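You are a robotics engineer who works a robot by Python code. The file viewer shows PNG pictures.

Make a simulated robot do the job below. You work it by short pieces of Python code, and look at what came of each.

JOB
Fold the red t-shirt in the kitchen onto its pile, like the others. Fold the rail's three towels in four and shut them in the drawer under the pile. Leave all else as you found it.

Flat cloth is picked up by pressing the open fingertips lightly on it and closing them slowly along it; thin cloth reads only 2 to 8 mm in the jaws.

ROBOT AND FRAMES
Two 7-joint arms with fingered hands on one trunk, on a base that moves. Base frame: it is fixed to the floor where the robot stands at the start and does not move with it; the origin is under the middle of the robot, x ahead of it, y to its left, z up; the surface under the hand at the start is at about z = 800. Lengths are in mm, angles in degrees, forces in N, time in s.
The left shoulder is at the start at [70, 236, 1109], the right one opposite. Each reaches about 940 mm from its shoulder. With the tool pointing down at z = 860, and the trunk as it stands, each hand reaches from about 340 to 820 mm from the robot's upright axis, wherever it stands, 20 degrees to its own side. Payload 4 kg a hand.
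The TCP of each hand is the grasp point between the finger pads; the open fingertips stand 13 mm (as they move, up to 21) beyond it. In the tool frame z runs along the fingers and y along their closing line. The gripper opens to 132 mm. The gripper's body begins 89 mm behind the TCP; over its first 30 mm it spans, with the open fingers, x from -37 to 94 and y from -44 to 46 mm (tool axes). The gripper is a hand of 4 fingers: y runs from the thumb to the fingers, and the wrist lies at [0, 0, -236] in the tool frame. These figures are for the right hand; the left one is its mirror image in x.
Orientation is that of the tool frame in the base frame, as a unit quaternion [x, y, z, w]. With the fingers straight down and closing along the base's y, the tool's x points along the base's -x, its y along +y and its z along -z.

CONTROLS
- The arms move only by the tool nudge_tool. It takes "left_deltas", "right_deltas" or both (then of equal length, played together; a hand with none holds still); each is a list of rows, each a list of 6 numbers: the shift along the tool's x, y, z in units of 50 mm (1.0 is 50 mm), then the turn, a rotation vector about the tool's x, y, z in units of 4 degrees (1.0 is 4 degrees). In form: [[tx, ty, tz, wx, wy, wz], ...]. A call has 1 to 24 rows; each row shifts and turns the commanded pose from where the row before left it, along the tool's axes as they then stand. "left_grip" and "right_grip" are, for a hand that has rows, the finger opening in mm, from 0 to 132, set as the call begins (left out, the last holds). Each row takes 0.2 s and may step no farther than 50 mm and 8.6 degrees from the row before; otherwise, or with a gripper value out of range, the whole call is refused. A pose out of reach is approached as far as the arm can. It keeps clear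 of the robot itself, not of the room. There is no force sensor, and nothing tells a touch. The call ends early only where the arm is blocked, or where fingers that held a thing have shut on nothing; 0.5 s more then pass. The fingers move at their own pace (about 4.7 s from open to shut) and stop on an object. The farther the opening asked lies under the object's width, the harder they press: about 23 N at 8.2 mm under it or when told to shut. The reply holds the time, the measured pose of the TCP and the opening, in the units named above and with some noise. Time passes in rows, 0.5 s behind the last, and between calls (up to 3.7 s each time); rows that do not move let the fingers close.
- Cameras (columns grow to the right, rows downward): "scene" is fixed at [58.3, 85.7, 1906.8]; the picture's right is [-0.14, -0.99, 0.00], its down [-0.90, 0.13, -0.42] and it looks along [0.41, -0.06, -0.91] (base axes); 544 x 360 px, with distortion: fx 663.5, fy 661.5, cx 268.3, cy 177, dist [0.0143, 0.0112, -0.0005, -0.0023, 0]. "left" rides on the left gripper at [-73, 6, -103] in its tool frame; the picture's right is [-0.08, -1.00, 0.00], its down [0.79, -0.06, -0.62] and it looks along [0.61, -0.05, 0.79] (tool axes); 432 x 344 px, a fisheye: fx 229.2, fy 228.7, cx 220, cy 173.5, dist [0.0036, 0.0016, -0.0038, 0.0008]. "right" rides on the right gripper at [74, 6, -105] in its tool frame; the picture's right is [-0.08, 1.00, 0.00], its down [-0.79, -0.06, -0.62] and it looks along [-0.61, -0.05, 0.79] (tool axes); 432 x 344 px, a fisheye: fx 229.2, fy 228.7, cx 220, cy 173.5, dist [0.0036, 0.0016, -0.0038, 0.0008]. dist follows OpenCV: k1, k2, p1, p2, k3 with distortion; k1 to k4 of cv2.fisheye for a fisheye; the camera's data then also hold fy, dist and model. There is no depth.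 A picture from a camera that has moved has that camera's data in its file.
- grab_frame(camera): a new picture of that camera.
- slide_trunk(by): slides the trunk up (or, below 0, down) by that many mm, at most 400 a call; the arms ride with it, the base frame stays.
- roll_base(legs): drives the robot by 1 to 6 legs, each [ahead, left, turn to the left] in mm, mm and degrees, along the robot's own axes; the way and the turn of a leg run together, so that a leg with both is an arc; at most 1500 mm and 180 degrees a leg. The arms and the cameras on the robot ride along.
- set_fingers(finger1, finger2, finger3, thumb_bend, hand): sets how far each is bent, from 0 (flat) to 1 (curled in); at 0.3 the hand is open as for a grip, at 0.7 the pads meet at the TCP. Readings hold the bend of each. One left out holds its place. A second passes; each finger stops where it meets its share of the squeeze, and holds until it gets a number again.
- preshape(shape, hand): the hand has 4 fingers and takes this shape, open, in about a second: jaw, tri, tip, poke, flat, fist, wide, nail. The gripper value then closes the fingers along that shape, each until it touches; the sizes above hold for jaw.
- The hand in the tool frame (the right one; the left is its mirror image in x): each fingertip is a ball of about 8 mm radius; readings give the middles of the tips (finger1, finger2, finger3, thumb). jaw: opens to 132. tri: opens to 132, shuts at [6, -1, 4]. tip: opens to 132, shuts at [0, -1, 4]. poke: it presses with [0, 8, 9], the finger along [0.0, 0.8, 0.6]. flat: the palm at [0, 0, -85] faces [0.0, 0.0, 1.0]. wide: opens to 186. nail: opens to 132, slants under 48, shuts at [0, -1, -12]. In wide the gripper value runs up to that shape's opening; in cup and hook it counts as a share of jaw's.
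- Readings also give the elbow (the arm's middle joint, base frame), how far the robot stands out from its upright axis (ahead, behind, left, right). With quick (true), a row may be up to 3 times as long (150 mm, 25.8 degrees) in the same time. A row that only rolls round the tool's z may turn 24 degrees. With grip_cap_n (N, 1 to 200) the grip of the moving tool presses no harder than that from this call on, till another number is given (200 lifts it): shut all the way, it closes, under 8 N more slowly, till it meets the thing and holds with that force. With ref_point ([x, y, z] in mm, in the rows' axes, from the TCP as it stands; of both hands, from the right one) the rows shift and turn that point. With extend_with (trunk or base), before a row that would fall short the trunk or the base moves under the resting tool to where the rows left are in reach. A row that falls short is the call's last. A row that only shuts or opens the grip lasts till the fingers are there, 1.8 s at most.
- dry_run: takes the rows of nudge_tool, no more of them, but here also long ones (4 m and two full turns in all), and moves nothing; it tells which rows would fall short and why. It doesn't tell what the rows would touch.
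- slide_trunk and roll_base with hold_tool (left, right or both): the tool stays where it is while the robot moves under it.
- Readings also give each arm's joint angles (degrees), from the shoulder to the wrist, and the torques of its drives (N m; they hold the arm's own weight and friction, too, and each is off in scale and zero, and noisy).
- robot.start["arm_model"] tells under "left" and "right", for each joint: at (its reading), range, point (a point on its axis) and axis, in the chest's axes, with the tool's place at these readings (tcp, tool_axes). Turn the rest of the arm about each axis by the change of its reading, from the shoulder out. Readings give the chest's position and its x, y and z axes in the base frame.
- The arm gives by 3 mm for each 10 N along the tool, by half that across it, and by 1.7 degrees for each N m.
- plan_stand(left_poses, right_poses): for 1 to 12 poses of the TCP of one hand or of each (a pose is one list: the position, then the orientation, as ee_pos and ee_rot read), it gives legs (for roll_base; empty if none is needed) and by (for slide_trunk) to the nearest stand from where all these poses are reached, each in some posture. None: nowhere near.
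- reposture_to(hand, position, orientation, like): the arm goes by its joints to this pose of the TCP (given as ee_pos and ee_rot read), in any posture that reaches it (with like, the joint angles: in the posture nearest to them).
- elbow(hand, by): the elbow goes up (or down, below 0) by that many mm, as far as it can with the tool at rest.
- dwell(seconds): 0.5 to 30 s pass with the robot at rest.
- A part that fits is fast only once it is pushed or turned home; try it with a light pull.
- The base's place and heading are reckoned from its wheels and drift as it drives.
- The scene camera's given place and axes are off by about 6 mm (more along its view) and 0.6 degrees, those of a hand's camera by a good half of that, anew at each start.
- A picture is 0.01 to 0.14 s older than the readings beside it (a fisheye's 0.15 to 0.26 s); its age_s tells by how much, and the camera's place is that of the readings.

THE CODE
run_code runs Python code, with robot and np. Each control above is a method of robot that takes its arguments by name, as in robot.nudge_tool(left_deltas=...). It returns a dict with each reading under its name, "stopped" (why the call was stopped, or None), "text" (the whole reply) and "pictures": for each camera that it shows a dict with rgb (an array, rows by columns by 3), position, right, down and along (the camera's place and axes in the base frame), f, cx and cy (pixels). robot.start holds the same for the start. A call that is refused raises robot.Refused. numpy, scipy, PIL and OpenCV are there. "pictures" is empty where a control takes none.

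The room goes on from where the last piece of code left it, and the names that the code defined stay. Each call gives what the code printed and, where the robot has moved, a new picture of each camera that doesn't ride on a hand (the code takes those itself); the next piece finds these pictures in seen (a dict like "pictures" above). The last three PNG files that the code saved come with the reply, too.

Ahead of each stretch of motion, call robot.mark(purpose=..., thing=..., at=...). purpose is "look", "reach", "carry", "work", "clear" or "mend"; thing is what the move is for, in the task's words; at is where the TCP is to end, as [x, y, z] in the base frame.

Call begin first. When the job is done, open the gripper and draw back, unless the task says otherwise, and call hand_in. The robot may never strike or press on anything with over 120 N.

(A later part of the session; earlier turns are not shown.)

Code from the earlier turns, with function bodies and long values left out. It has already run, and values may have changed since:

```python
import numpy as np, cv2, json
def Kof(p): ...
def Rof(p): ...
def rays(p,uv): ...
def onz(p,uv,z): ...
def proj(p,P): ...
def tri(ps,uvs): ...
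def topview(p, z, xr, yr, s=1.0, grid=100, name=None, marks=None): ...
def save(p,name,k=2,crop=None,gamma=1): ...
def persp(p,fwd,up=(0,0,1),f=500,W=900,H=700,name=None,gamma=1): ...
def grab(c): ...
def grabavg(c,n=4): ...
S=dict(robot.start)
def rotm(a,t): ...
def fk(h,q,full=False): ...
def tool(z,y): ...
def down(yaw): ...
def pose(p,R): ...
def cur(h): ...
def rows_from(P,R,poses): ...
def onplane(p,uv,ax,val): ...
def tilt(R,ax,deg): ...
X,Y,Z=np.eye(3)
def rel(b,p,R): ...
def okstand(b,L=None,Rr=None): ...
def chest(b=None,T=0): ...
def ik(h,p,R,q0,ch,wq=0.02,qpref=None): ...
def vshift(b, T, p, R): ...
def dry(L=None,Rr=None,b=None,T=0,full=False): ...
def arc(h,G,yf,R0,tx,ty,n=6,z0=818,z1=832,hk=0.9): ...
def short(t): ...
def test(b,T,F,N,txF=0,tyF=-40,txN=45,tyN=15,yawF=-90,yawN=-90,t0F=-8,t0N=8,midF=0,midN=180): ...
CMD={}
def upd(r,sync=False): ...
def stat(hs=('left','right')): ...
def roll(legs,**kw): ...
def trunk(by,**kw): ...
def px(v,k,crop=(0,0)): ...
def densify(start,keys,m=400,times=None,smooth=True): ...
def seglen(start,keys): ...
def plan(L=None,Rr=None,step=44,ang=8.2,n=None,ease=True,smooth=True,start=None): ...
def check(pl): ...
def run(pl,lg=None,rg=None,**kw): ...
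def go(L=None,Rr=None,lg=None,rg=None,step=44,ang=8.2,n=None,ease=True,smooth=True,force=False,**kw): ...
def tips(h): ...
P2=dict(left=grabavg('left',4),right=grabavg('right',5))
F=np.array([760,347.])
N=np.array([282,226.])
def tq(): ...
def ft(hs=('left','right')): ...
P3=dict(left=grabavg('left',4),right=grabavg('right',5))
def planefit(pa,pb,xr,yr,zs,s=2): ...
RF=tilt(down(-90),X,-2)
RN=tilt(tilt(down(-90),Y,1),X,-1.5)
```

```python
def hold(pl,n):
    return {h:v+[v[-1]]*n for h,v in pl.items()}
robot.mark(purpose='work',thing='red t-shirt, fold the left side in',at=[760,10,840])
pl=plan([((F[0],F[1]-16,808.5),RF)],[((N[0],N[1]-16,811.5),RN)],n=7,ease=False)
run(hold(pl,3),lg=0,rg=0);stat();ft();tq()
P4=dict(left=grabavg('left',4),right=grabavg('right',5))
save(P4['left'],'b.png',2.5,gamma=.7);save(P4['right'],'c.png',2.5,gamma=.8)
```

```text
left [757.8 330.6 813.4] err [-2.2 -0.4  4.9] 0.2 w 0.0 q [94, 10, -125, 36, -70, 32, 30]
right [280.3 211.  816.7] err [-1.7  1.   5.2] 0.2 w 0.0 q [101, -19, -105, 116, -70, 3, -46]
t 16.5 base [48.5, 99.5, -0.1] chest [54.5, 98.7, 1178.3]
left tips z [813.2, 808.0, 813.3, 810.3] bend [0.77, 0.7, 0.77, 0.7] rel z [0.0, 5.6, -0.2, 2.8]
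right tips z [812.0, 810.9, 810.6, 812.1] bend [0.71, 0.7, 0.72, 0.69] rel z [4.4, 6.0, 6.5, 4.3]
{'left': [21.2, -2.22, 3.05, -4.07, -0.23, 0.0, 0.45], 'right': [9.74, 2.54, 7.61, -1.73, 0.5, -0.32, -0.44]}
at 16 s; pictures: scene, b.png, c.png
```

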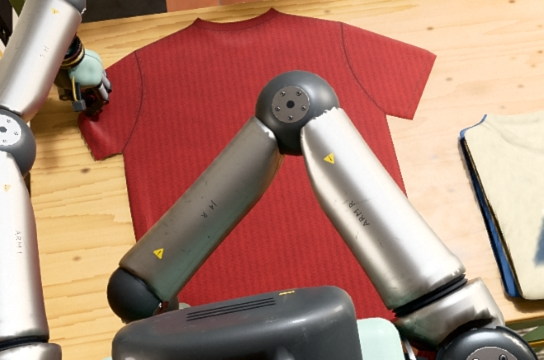

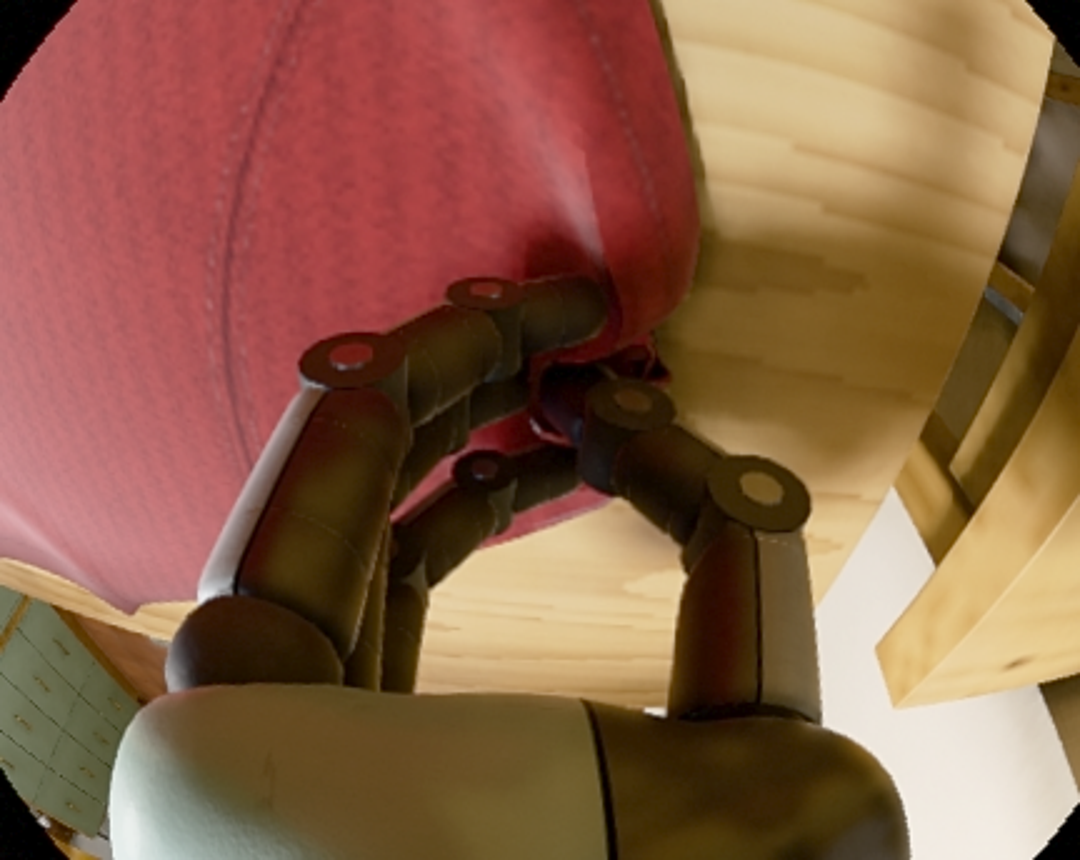

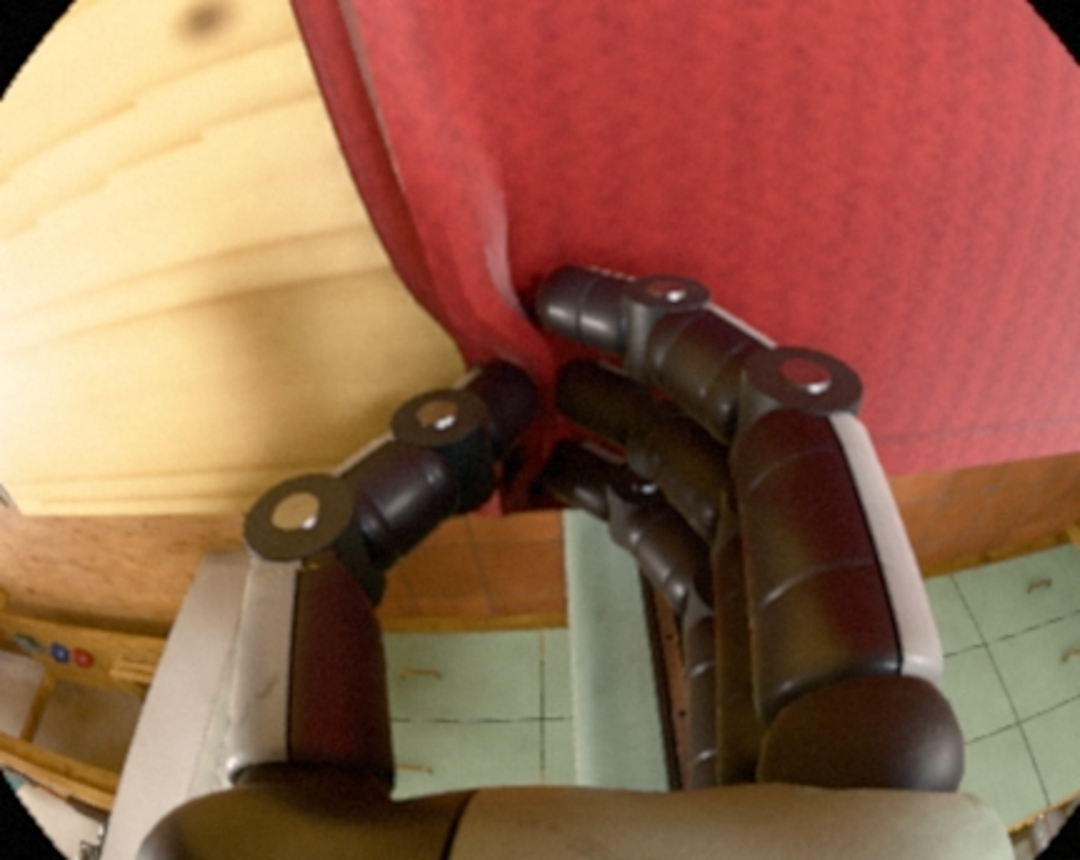

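```python
def foldarc(p0,p1,hgt,Rfun,ss):
    p0=np.array(p0,float);p1=np.array(p1,float);out=[]
    for s in ss:
        u=(1-np.cos(np.pi*s))/2
        p=p0+(p1-p0)*u;p[2]=p0[2]+(p1[2]-p0[2])*s+hgt*np.sin(np.pi*s)
        out.append((p,Rfun(s)))
    return out
fF=lambda s:tilt(tilt(RF,X,8*s),Y,-45*s)
fN=lambda s:tilt(tilt(RN,X,50*s),Y,28*s**.7)
pF0=CMD['left'][0]+[0,0,3];pN0=CMD['right'][0]+[0,0,3]
pF1=(764,10,835);pN1=(283,114,830)
ss=np.linspace(0,1,11)[1:]
LL=foldarc(pF0,pF1,135,fF,ss);RR=foldarc(pN0,pN1,42,fN,ss)
print(check(plan(LL,RR,step=25)))
go(LL[:4],RR[:4],step=22);stat();ft()
P5=dict(left=grabavg('left',3),right=grabavg('right',4))
save(P5['left'],'b.png',2,gamma=.7);save(P5['right'],'c.png',2,gamma=.8)
```

```text
(20, ['every row is in reach'])
left [760.6 220.4 951.6] err [-0.8  0.3  2.3] 0.2 w 0.0 q [110, 16, -113, 71, -70, 8, 56]
right [280.9 177.2 862.4] err [-1.4  0.4  1.8] 0.3 w 0.0 q [95, 12, -101, 132, -56, 2, -59]
t 19.6 base [48.5, 99.5, -0.1] chest [55.6, 98.5, 1178.5]
left tips z [945.5, 942.9, 958.2, 950.4] bend [0.78, 0.67, 0.78, 0.73] rel z [-0.9, 8.8, 0.7, 1.3]
right tips z [857.0, 853.8, 871.8, 862.8] bend [0.76, 0.69, 0.78, 0.71] rel z [0.7, 6.2, -0.4, 2.0]
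at 20 s; pictures: scene, b.png, c.png
```

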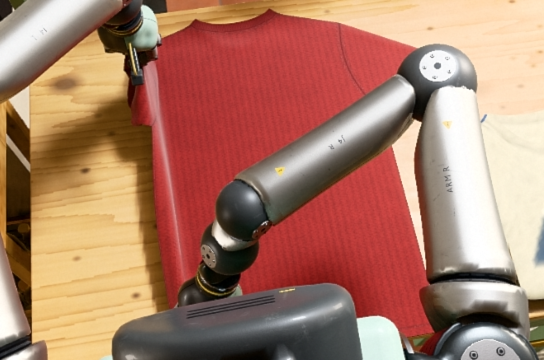

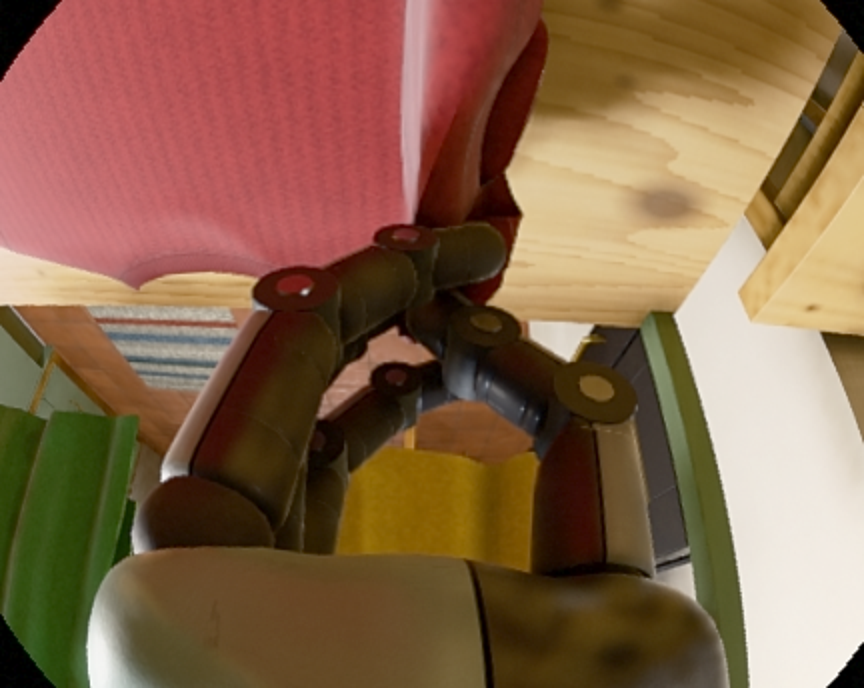

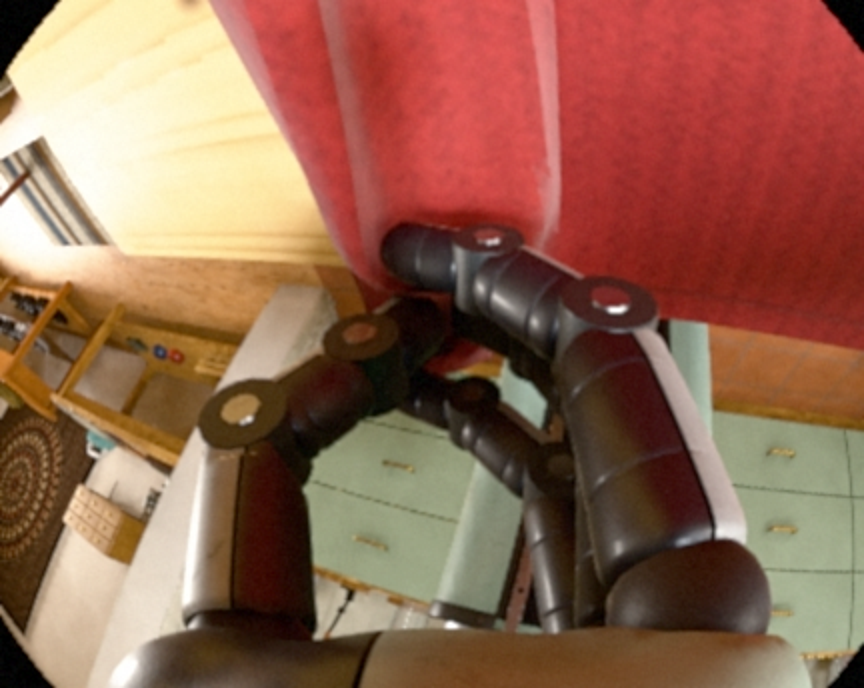

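```python
go(LL[4:],RR[4:],step=25);stat()
P5=dict(left=grabavg('left',3),right=grabavg('right',4),scene=grabavg('scene',3))
save(P5['left'],'b.png',2,gamma=.7);save(P5['right'],'c.png',2,gamma=.8)
topview(P5['scene'],805,(200,1000),(-450,450),1.1,name='a.png')
```

```text
left [763.4   9.6 837.4] err [-0.6 -0.4  2.4] 0.1 w 0.0 q [93, -14, -117, 60, -62, -29, 78]
right [281.7 114.8 831.4] err [-1.3  0.8  1.4] 0.3 w 0.0 q [73, 51, -109, 136, -30, 4, -96]
t 23.6 base [48.5, 99.5, -0.1] chest [55.2, 96.5, 1178.5]
at 24 s; pictures: scene, b.png, c.png, a.png
```

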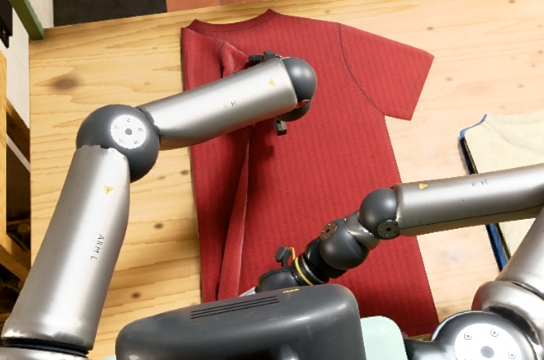

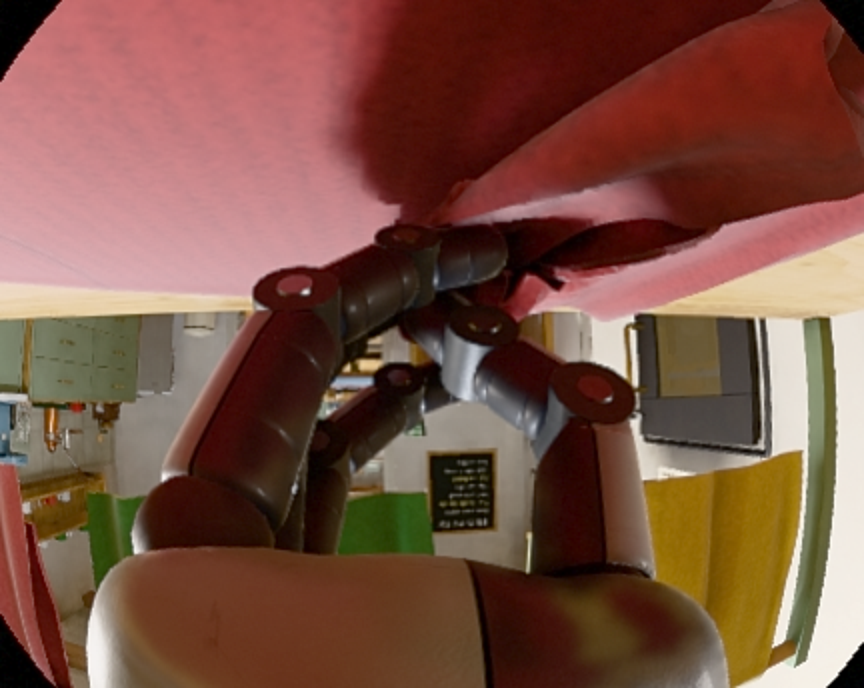

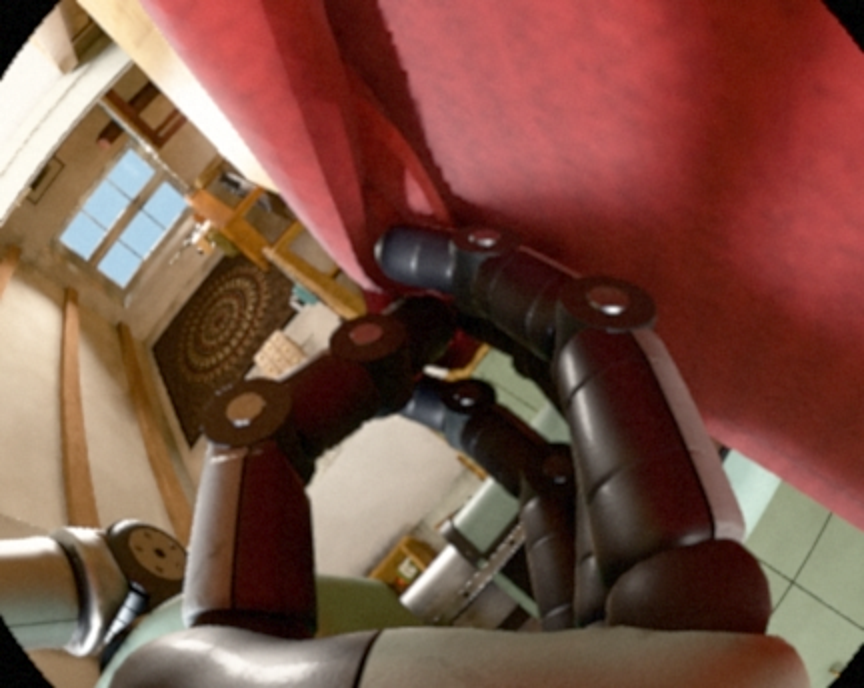

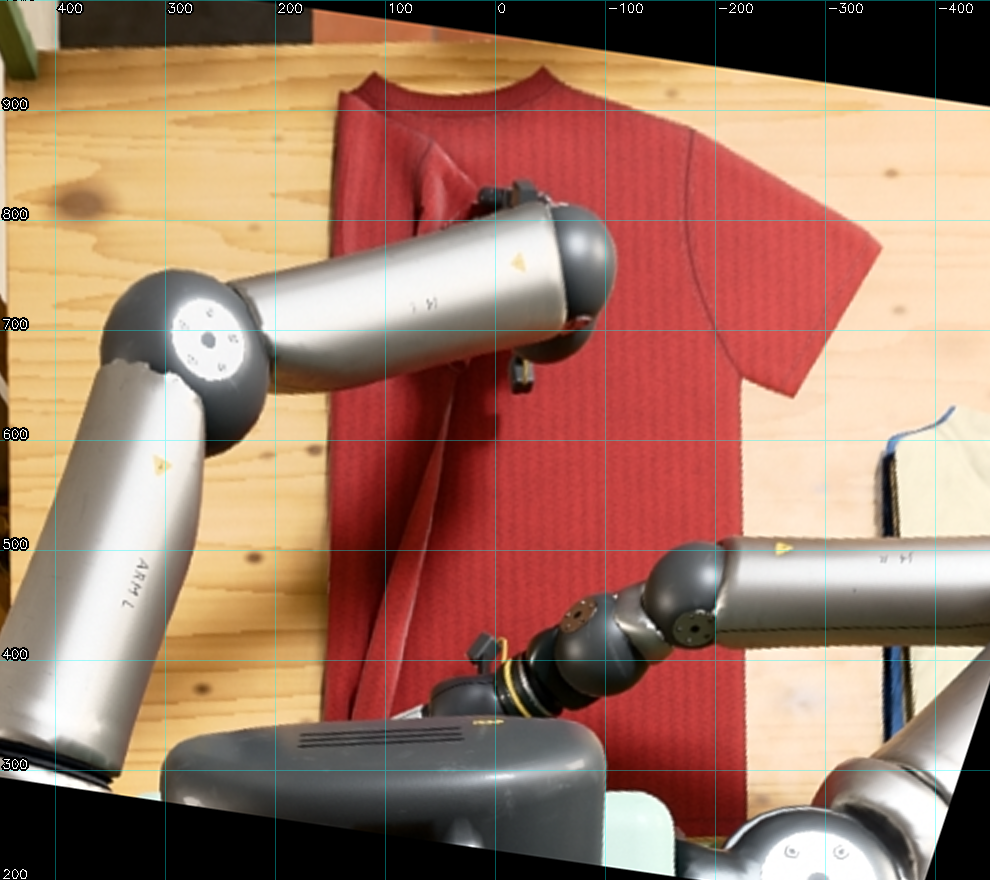

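```python
robot.mark(purpose='mend',thing='red t-shirt, left fold too deep at the collar',at=[762,55,835])
K=[((763,50,905),fF(.85)),((762,130,940),fF(.7)),((762,172,922),fF(.6)),((762,120,908),fF(.7)),((762,72,868),fF(.88)),((762,56,835),fF(.95))]
go(K,None,step=28);stat(('left',))
P5=dict(scene=grabavg('scene',3))
topview(P5['scene'],805,(200,1000),(-450,450),1.1,name='a.png')
```

```text
left [761.1  55.7 837.4] err [-0.9 -0.3  2.4] 0.2 w 0.0 q [94, -5, -115, 69, -63, -31, 77]
t 27.1 base [48.5, 99.5, -0.1] chest [55.3, 96.6, 1178.5]
at 27 s; pictures: scene, a.png
```

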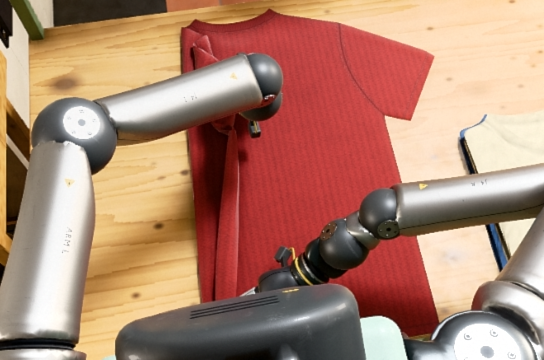

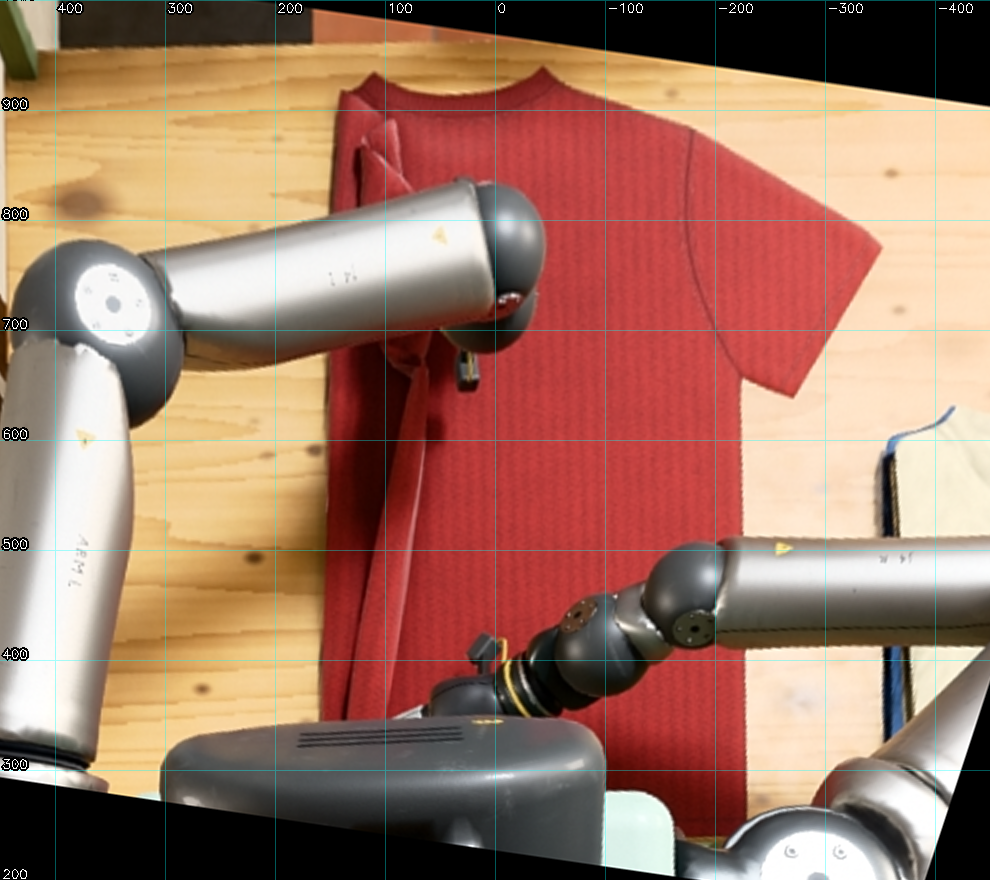

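```python
K=[((762,140,985),fF(.6)),((764,215,925),fF(.45))]
go(K,None,step=28,smooth=False)
P5=dict(scene=grabavg('scene',2),left=grabavg('left',3))
topview(P5['scene'],805,(200,1000),(-450,450),1.1,name='a.png');save(P5['left'],'b.png',2,gamma=.7)
```

```text
at 30 s; pictures: scene, a.png, b.png
```

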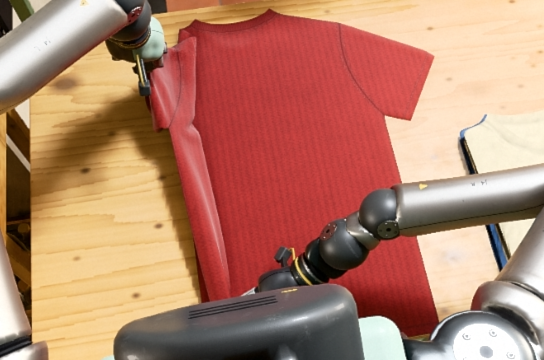

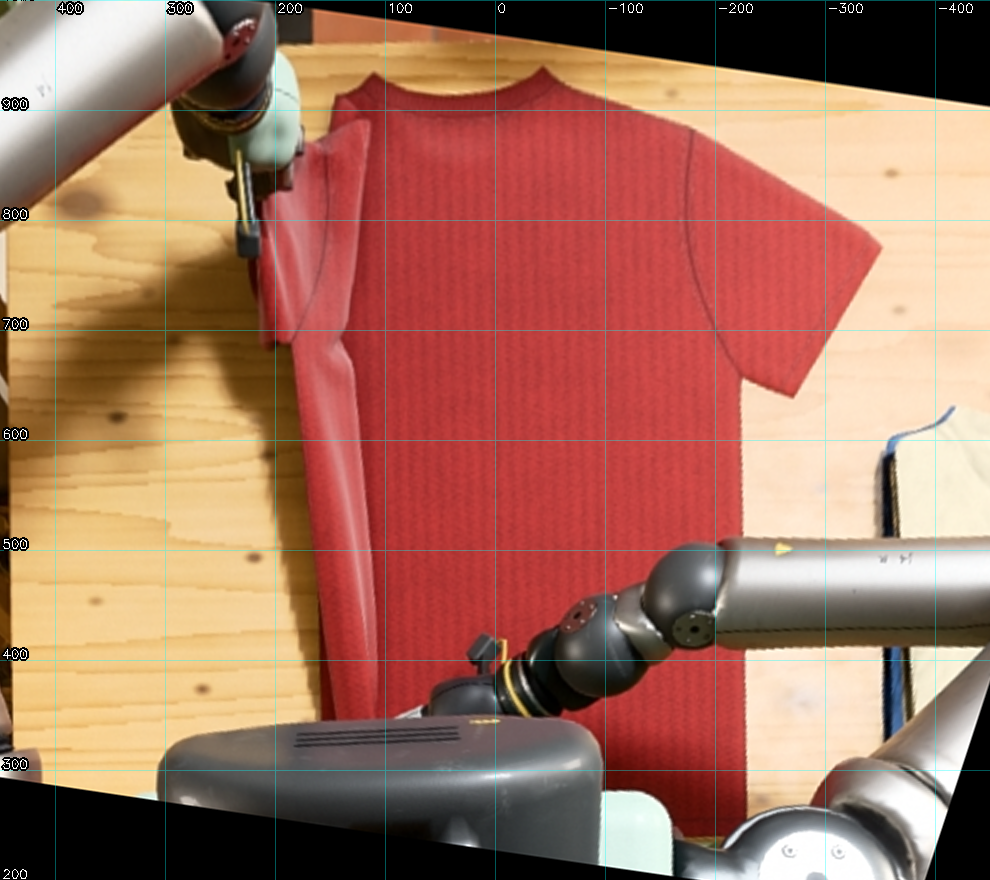

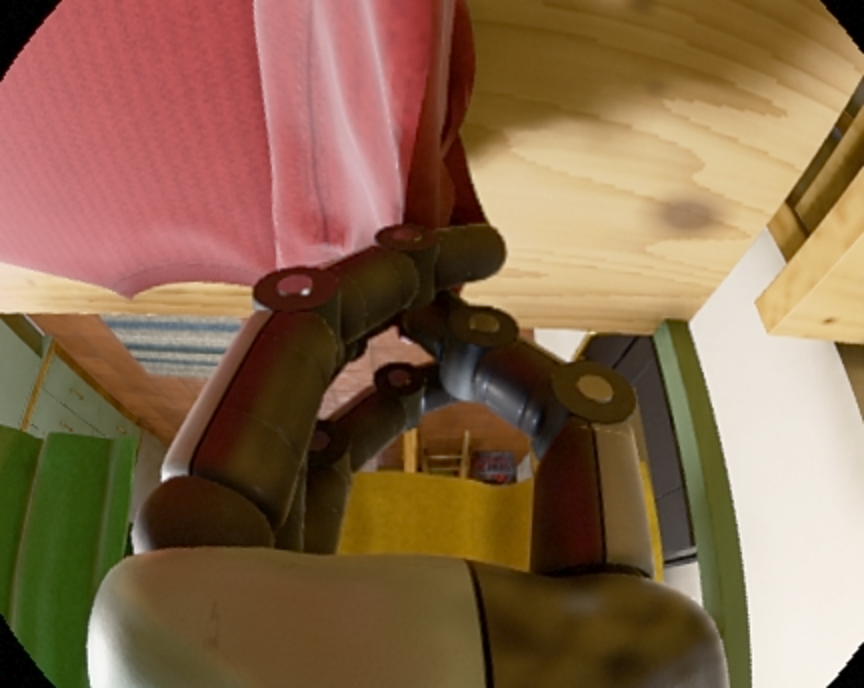

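```python
robot.mark(purpose='mend',thing='red t-shirt, lay the pleated left side flat again',at=[760,352,826])
LL=[((763,270,895),fF(.3)),((758,352,828),fF(.1))]
RR=[((283,160,862),fN(.5)),((282,226,824),tilt(down(-90),Y,4))]
go(LL,RR,step=20,ang=6,smooth=False);stat()
P5=dict(scene=grabavg('scene',2),left=grabavg('left',3),right=grabavg('right',3))
topview(P5['scene'],805,(200,1000),(-450,450),1.1,name='a.png');save(P5['left'],'b.png',2,gamma=.7);save(P5['right'],'c.png',2,gamma=.7)
```

```text
left [756.8 352.2 829.7] err [-1.2  0.2  1.7] 0.3 w 0.0 q [98, 21, -120, 53, -67, 20, 35]
right [281.1 226.9 825.1] err [-0.9  0.9  1.1] 0.2 w 0.0 q [100, -18, -103, 114, -69, 5, -49]
t 33.5 base [48.5, 99.5, -0.1] chest [55.4, 99.9, 1178.0]
at 34 s; pictures: scene, a.png, b.png, c.png
```

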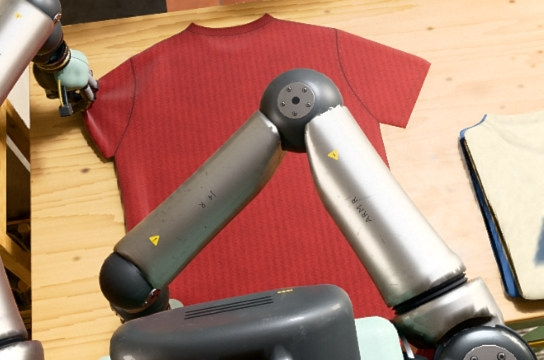

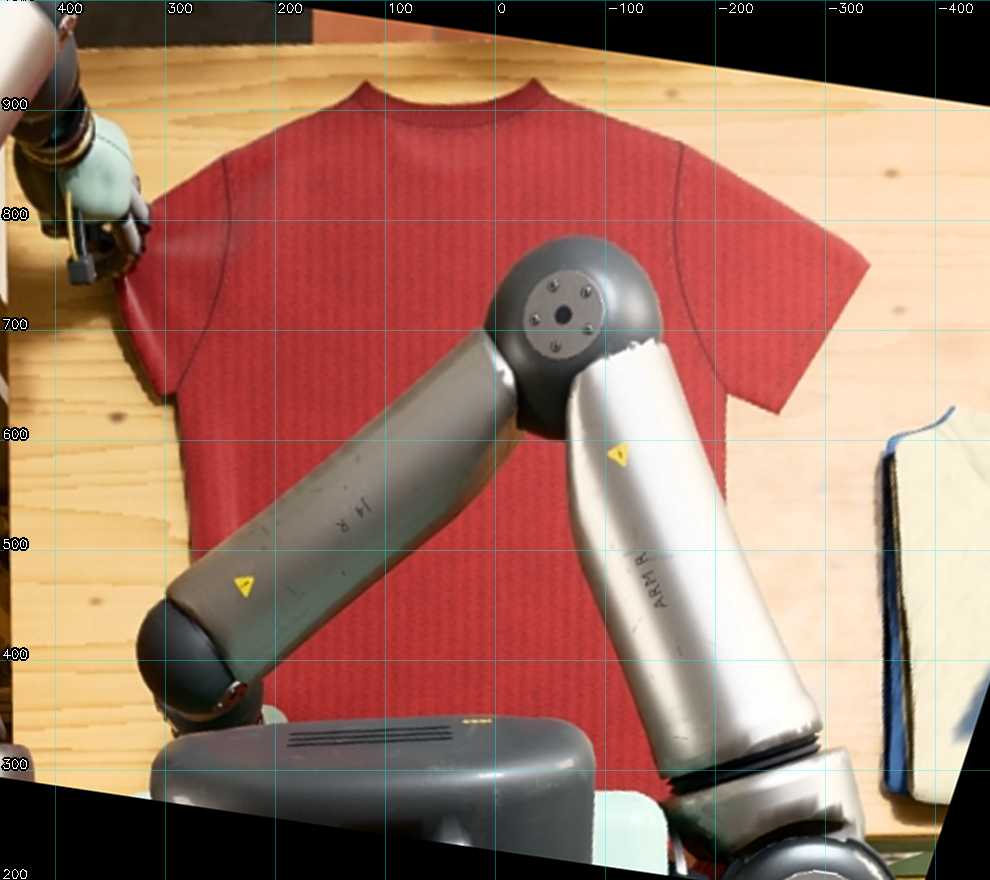

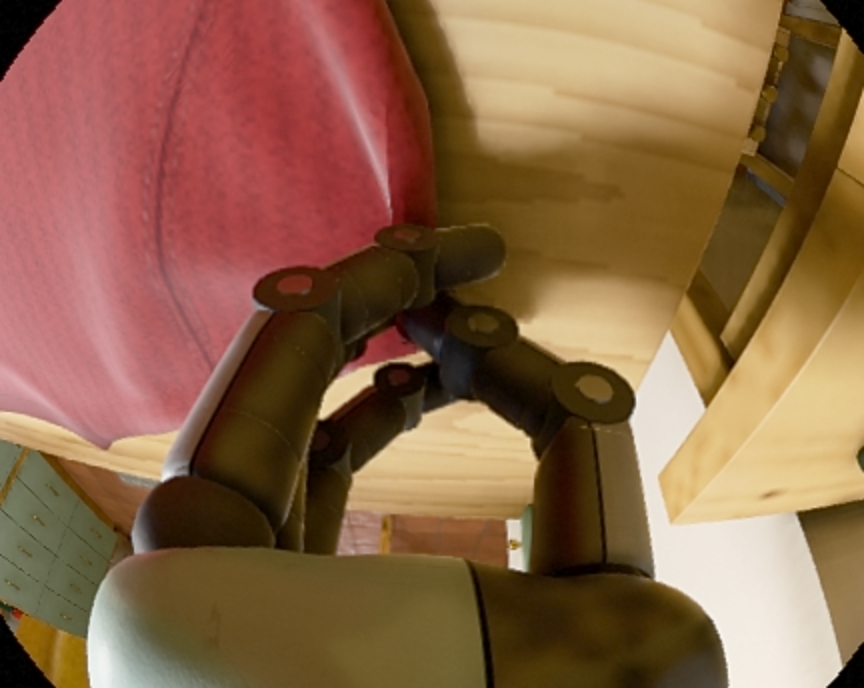

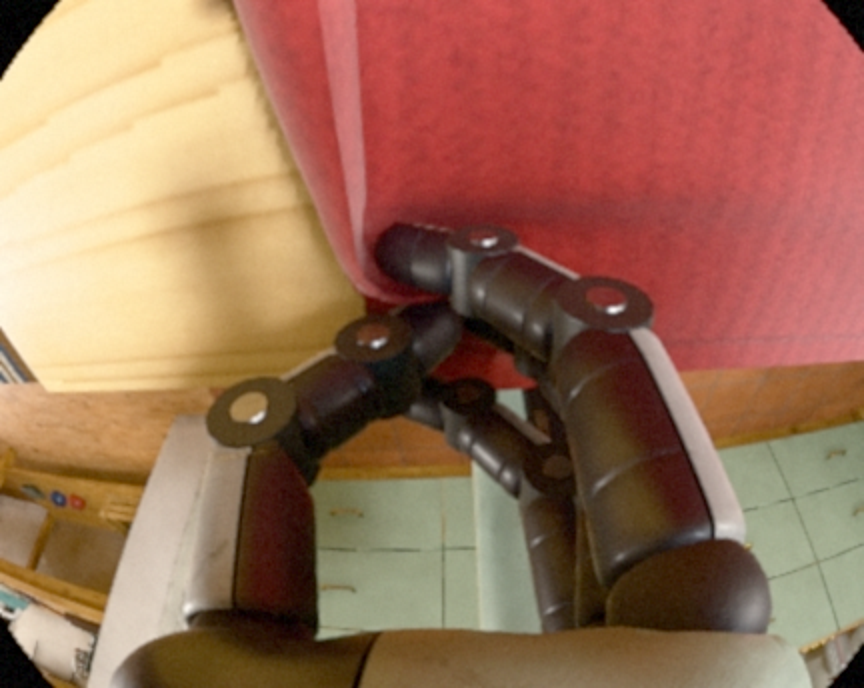

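```python
R0=tilt(down(-90),Y,4)
pl=plan(None,[((282,228,817),R0),((282,243,817),R0)],n=7,ease=False,smooth=False)
pl2=plan(None,[((292,240,850),tilt(down(-110),Y,8))],start={'right':pl['right'][-1]},step=20)
pl={'right':pl['right']+pl2['right']}
print(check(pl))
for yy in (265,280):
  for tx in (0,10,20,30):
    for ty in (0,8):
      Rn=tilt(tilt(down(180),X,tx),Y,ty)
      print(yy,tx,ty,short(dry(None,[((292,240,850),tilt(down(-110),Y,8)),((275,yy,835),Rn),((275,yy,812),Rn)],full=True)))
```

```text
(11, ['every row is in reach'])
265 0 0 ['every row is in reach']
265 0 8 ['every row is in reach']
265 10 0 ['every row is in reach']
265 10 8 ['every row is in reach']
265 20 0 ['every row is in reach']
265 20 8 ['every row is in reach']
265 30 0 ['every row is in reach']
265 30 8 ['every row is in reach']
280 0 0 ['r:2,3 joint 2, 5 at its end (1 is at t 6.0/8.0']
280 0 8 ['every row is in reach']
280 10 0 ['every row is in reach']
280 10 8 ['every row is in reach']
280 20 0 ['every row is in reach']
280 20 8 ['every row is in reach']
280 30 0 ['every row is in reach']
280 30 8 ['every row is in reach']
at 34 s; pictures: scene
```

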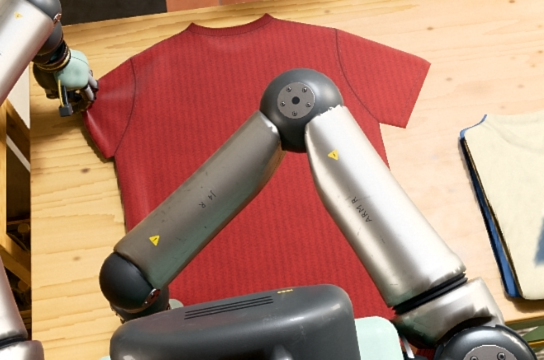

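```python
RN=tilt(tilt(down(180),X,5),Y,3)
pl=plan(None,[((282,228,817),R0),((282,241,817),R0)],n=6,ease=False,smooth=False)
pl2=plan(None,[((285,245,845),tilt(down(-115),Y,8)),((280,268,848),RN)],start={'right':pl['right'][-1]},step=20)
pl={'right':pl['right']+pl2['right']}
print(check(pl));run(pl,rg=36);stat(('right',))
P6=dict(scene=grabavg('scene',2),right=grabavg('right',4))
topview(P6['right'],806,(180,420),(150,400),3.5,name='a.png',grid=20,marks=tips('right'));save(P6['right'],'c.png',2,gamma=.8)
```

```text
(19, ['every row is in reach'])
right [278.9 268.8 849.2] err [-1.1  0.8  1.2] 0.3 w 36.4 q [98, -19, -97, 111, -72, 2, 40]
t 38.0 base [48.5, 99.5, -0.1] chest [55.7, 99.8, 1179.1]
at 38 s; pictures: scene, a.png, c.png
```

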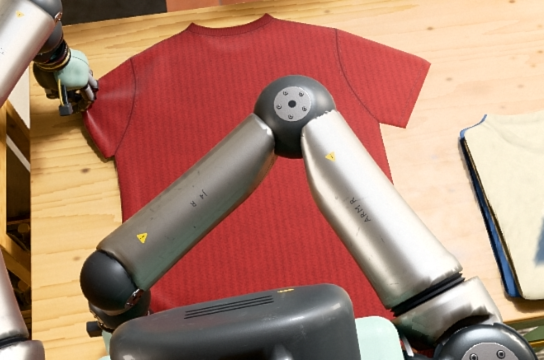

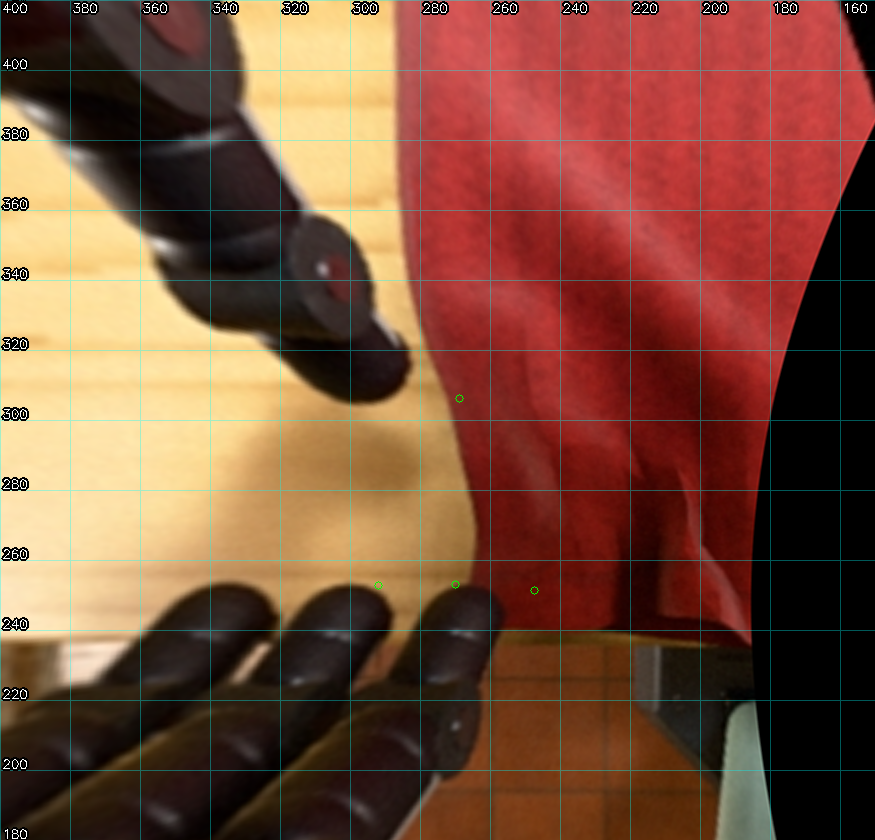

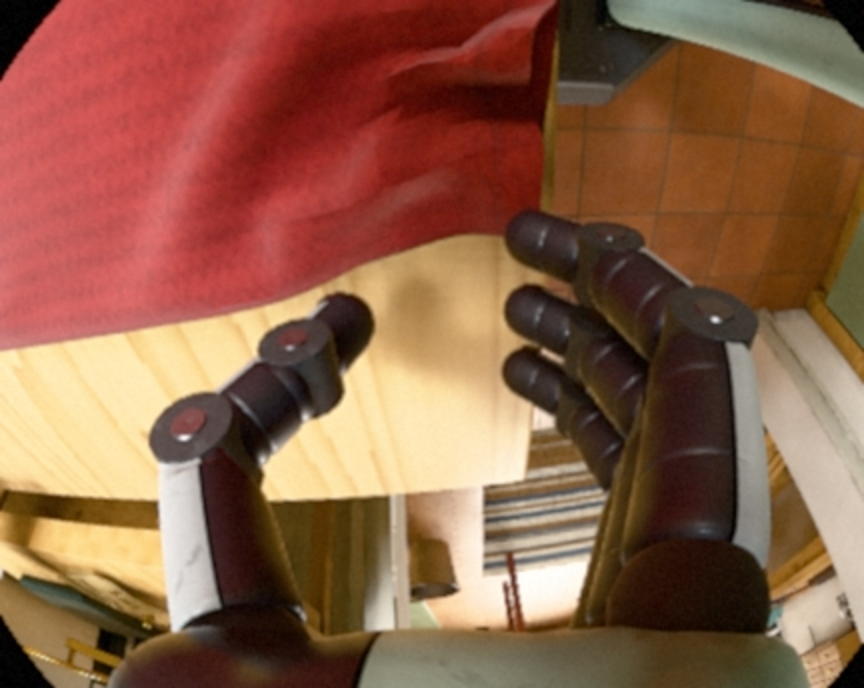

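```python
RN=tilt(tilt(down(180),X,4),Y,1.5)
go(None,[((281,256,824),RN),((281,256,812),RN)],step=15);stat(('right',));ft(('right',))
pl=plan(None,[((295,256,812),RN)],n=7,ease=False)
run(hold(pl,2),rg=0);stat(('right',));ft(('right',))
P6=dict(right=grabavg('right',4));save(P6['right'],'c.png',2,gamma=.8)
```

```text
right [279.2 257.  816.8] err [-1.8  1.   4.8] 0.3 w 36.9 q [96, -20, -102, 111, -71, -2, 40]
t 39.3 base [48.5, 99.5, -0.1] chest [54.8, 99.4, 1179.4]
right tips z [810.4, 812.8, 814.1, 813.2] bend [0.59, 0.59, 0.59, 0.59] rel z [5.7, 4.8, 5.0, 2.8]
right [294.6 257.4 817. ] err [-0.4  1.4  5. ] 0.3 w 2.1 q [96, -18, -102, 110, -71, -1, 38]
t 41.6 base [48.5, 99.5, -0.1] chest [55.1, 99.6, 1179.1]
right tips z [813.3, 810.6, 817.6, 814.4] bend [0.64, 0.68, 0.77, 0.71] rel z [2.7, 6.7, 0.7, 2.4]
at 42 s; pictures: scene, c.png
```

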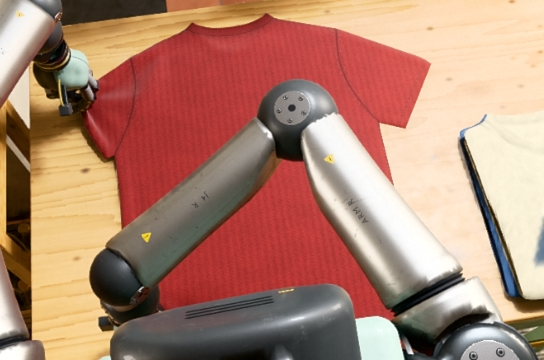

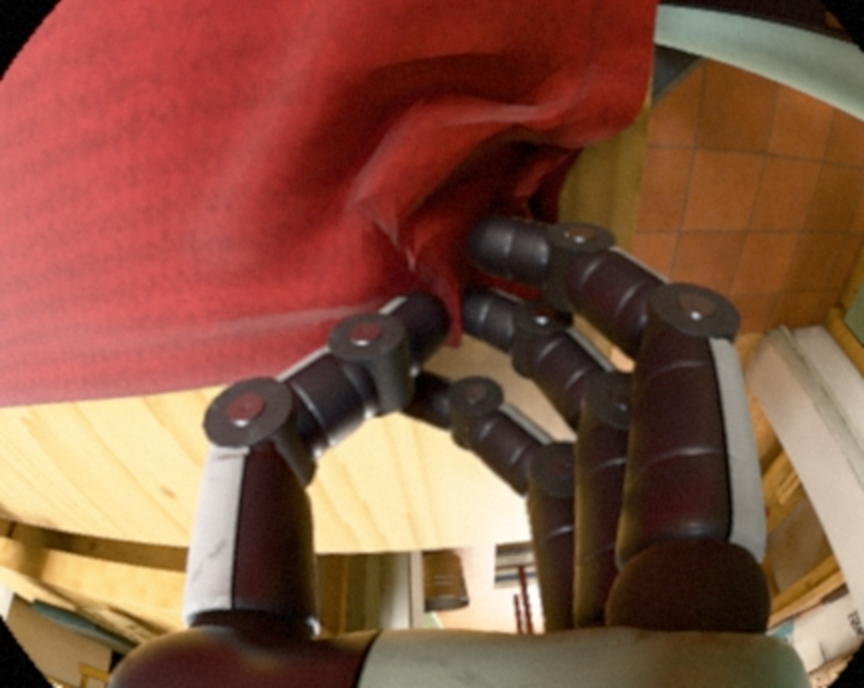

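```python
robot.mark(purpose='work',thing='red t-shirt, fold the left side in',at=[755,41,835])
gN=lambda s:tilt(tilt(down(180),X,4+26*s),Y,2+20*s)
LL=[((757,335,835),fF(.12)),((756,178,968),fF(.5)),((755,45,836),fF(.95))]
RR=[((280,262,830),gN(.1)),((277,172,899),gN(.55)),((275,92,828),gN(1))]
go(LL,RR,step=24,ang=6,smooth=False);stat()
P5=dict(scene=grabavg('scene',2),left=grabavg('left',3),right=grabavg('right',3))
topview(P5['scene'],805,(200,1000),(-450,450),1.1,name='a.png');save(P5['left'],'b.png',2,gamma=.7);save(P5['right'],'c.png',2,gamma=.7)
```

```text
left [754.4  44.8 838.4] err [-0.6 -0.2  2.4] 0.4 w 0.0 q [96, -8, -119, 70, -61, -27, 82]
right [273.2  90.9 829.2] err [-1.8 -1.1  1.2] 0.3 w 0.0 q [79, 42, -102, 140, -51, -2, 8]
t 47.1 base [48.5, 99.5, -0.1] chest [55.5, 96.6, 1178.6]
at 47 s; pictures: scene, a.png, b.png, c.png
```

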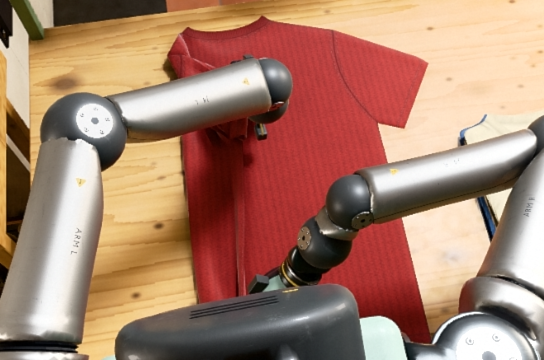

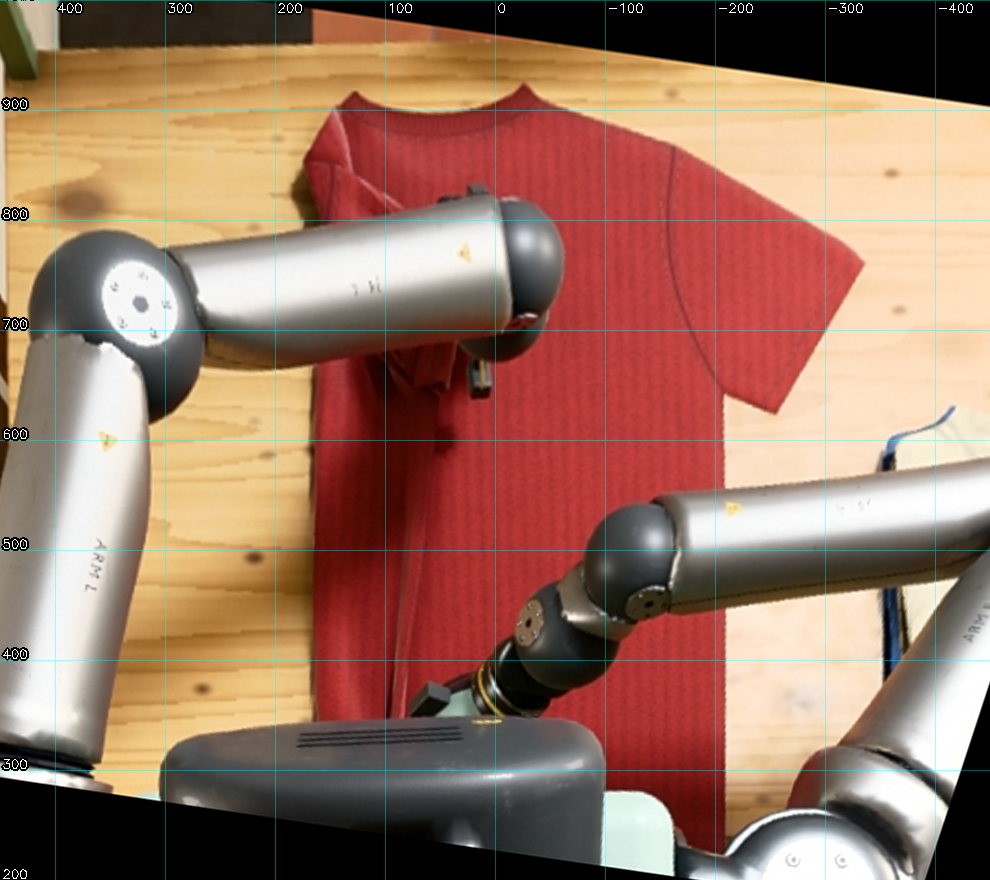

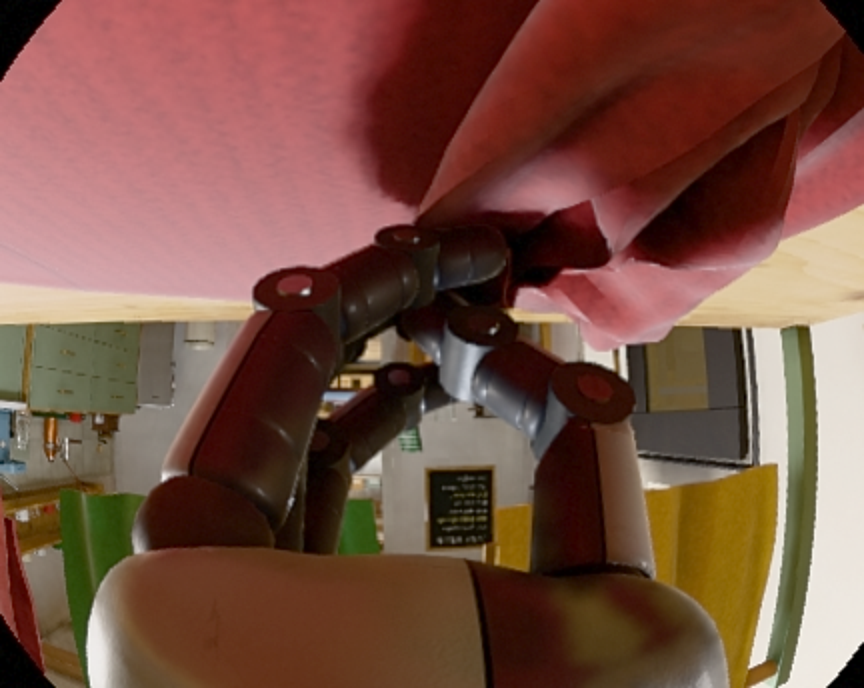

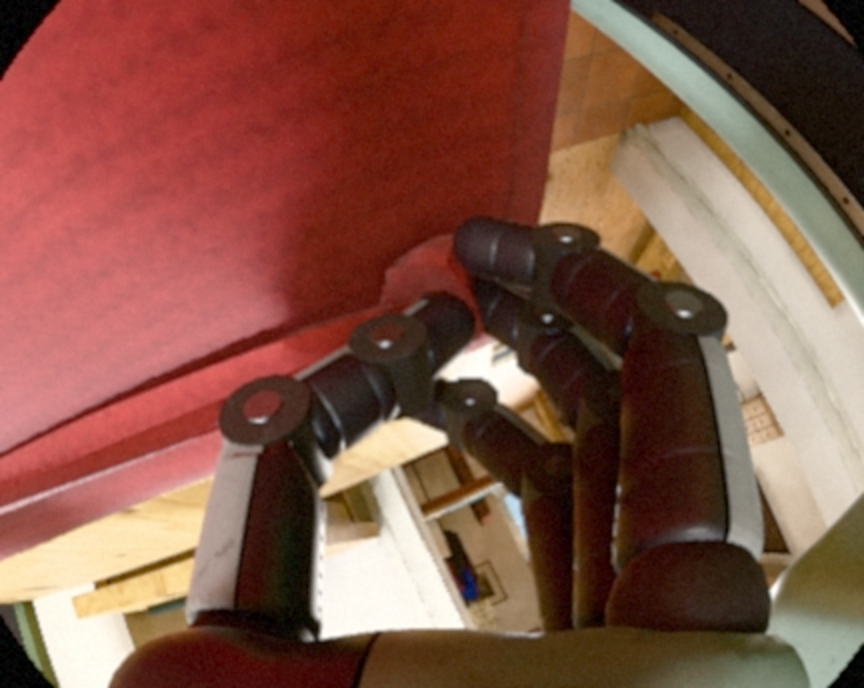

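```python
robot.mark(purpose='clear',thing='red t-shirt, left side',at=[700,60,940])
def still(n,hs=('left','right')): return {h:[CMD[h]]*n for h in hs}
def cat(a,b): return {h:a[h]+b[h] for h in a}
def ends(pl): return {h:v[-1] for h,v in pl.items()}
pa=still(5)
LL=[((738,35,875),fF(.9)),((660,130,990),tilt(down(-130),Y,-10))]
RR=[((283,72,865),gN(1)),((400,-120,980),tilt(tilt(down(150),X,10),Y,5))]
pb=plan(LL,RR,step=36)
pl=cat(pa,pb);print(check(pl));run(pl,lg=42,rg=42);stat()
P7=dict(scene=grabavg('scene',3),left=grabavg('left',3),right=grabavg('right',3))
topview(P7['scene'],805,(200,1000),(-450,450),1.1,name='a.png');save(P7['left'],'b.png',2,gamma=.8);save(P7['right'],'c.png',2)
```

```text
(15, ['right hand would fall short: row 8, 9, 10 (row 8: joint 4 at its end (1 is at the shoulder); short by 30.0 mm and 4.0 degrees; another posture of the arm reaches the last pose; with extend_with the robot looks for a place from which the rows are in reach)'])
['right hand out of reach, approached as far as the arm can: row 8 (row 8: joint 4 at its end (1 is at the shoulder); short by 30.0 mm and 4.0 degrees)']
left [722.3  36.  905.8] err [ 62.3 -94.  -84.2] 42.9 w 42.1 q [104, -5, -113, 77, -68, -17, 77]
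right [285.2  66.4 873.4] err [-114.8  186.4 -106.6] 33.4 w 42.4 q [77, 47, -88, 144, -61, 5, 13]
t 51.3 base [48.5, 99.5, -0.1] chest [55.2, 97.0, 1179.5]
at 51 s; pictures: scene, a.png, b.png, c.png
```

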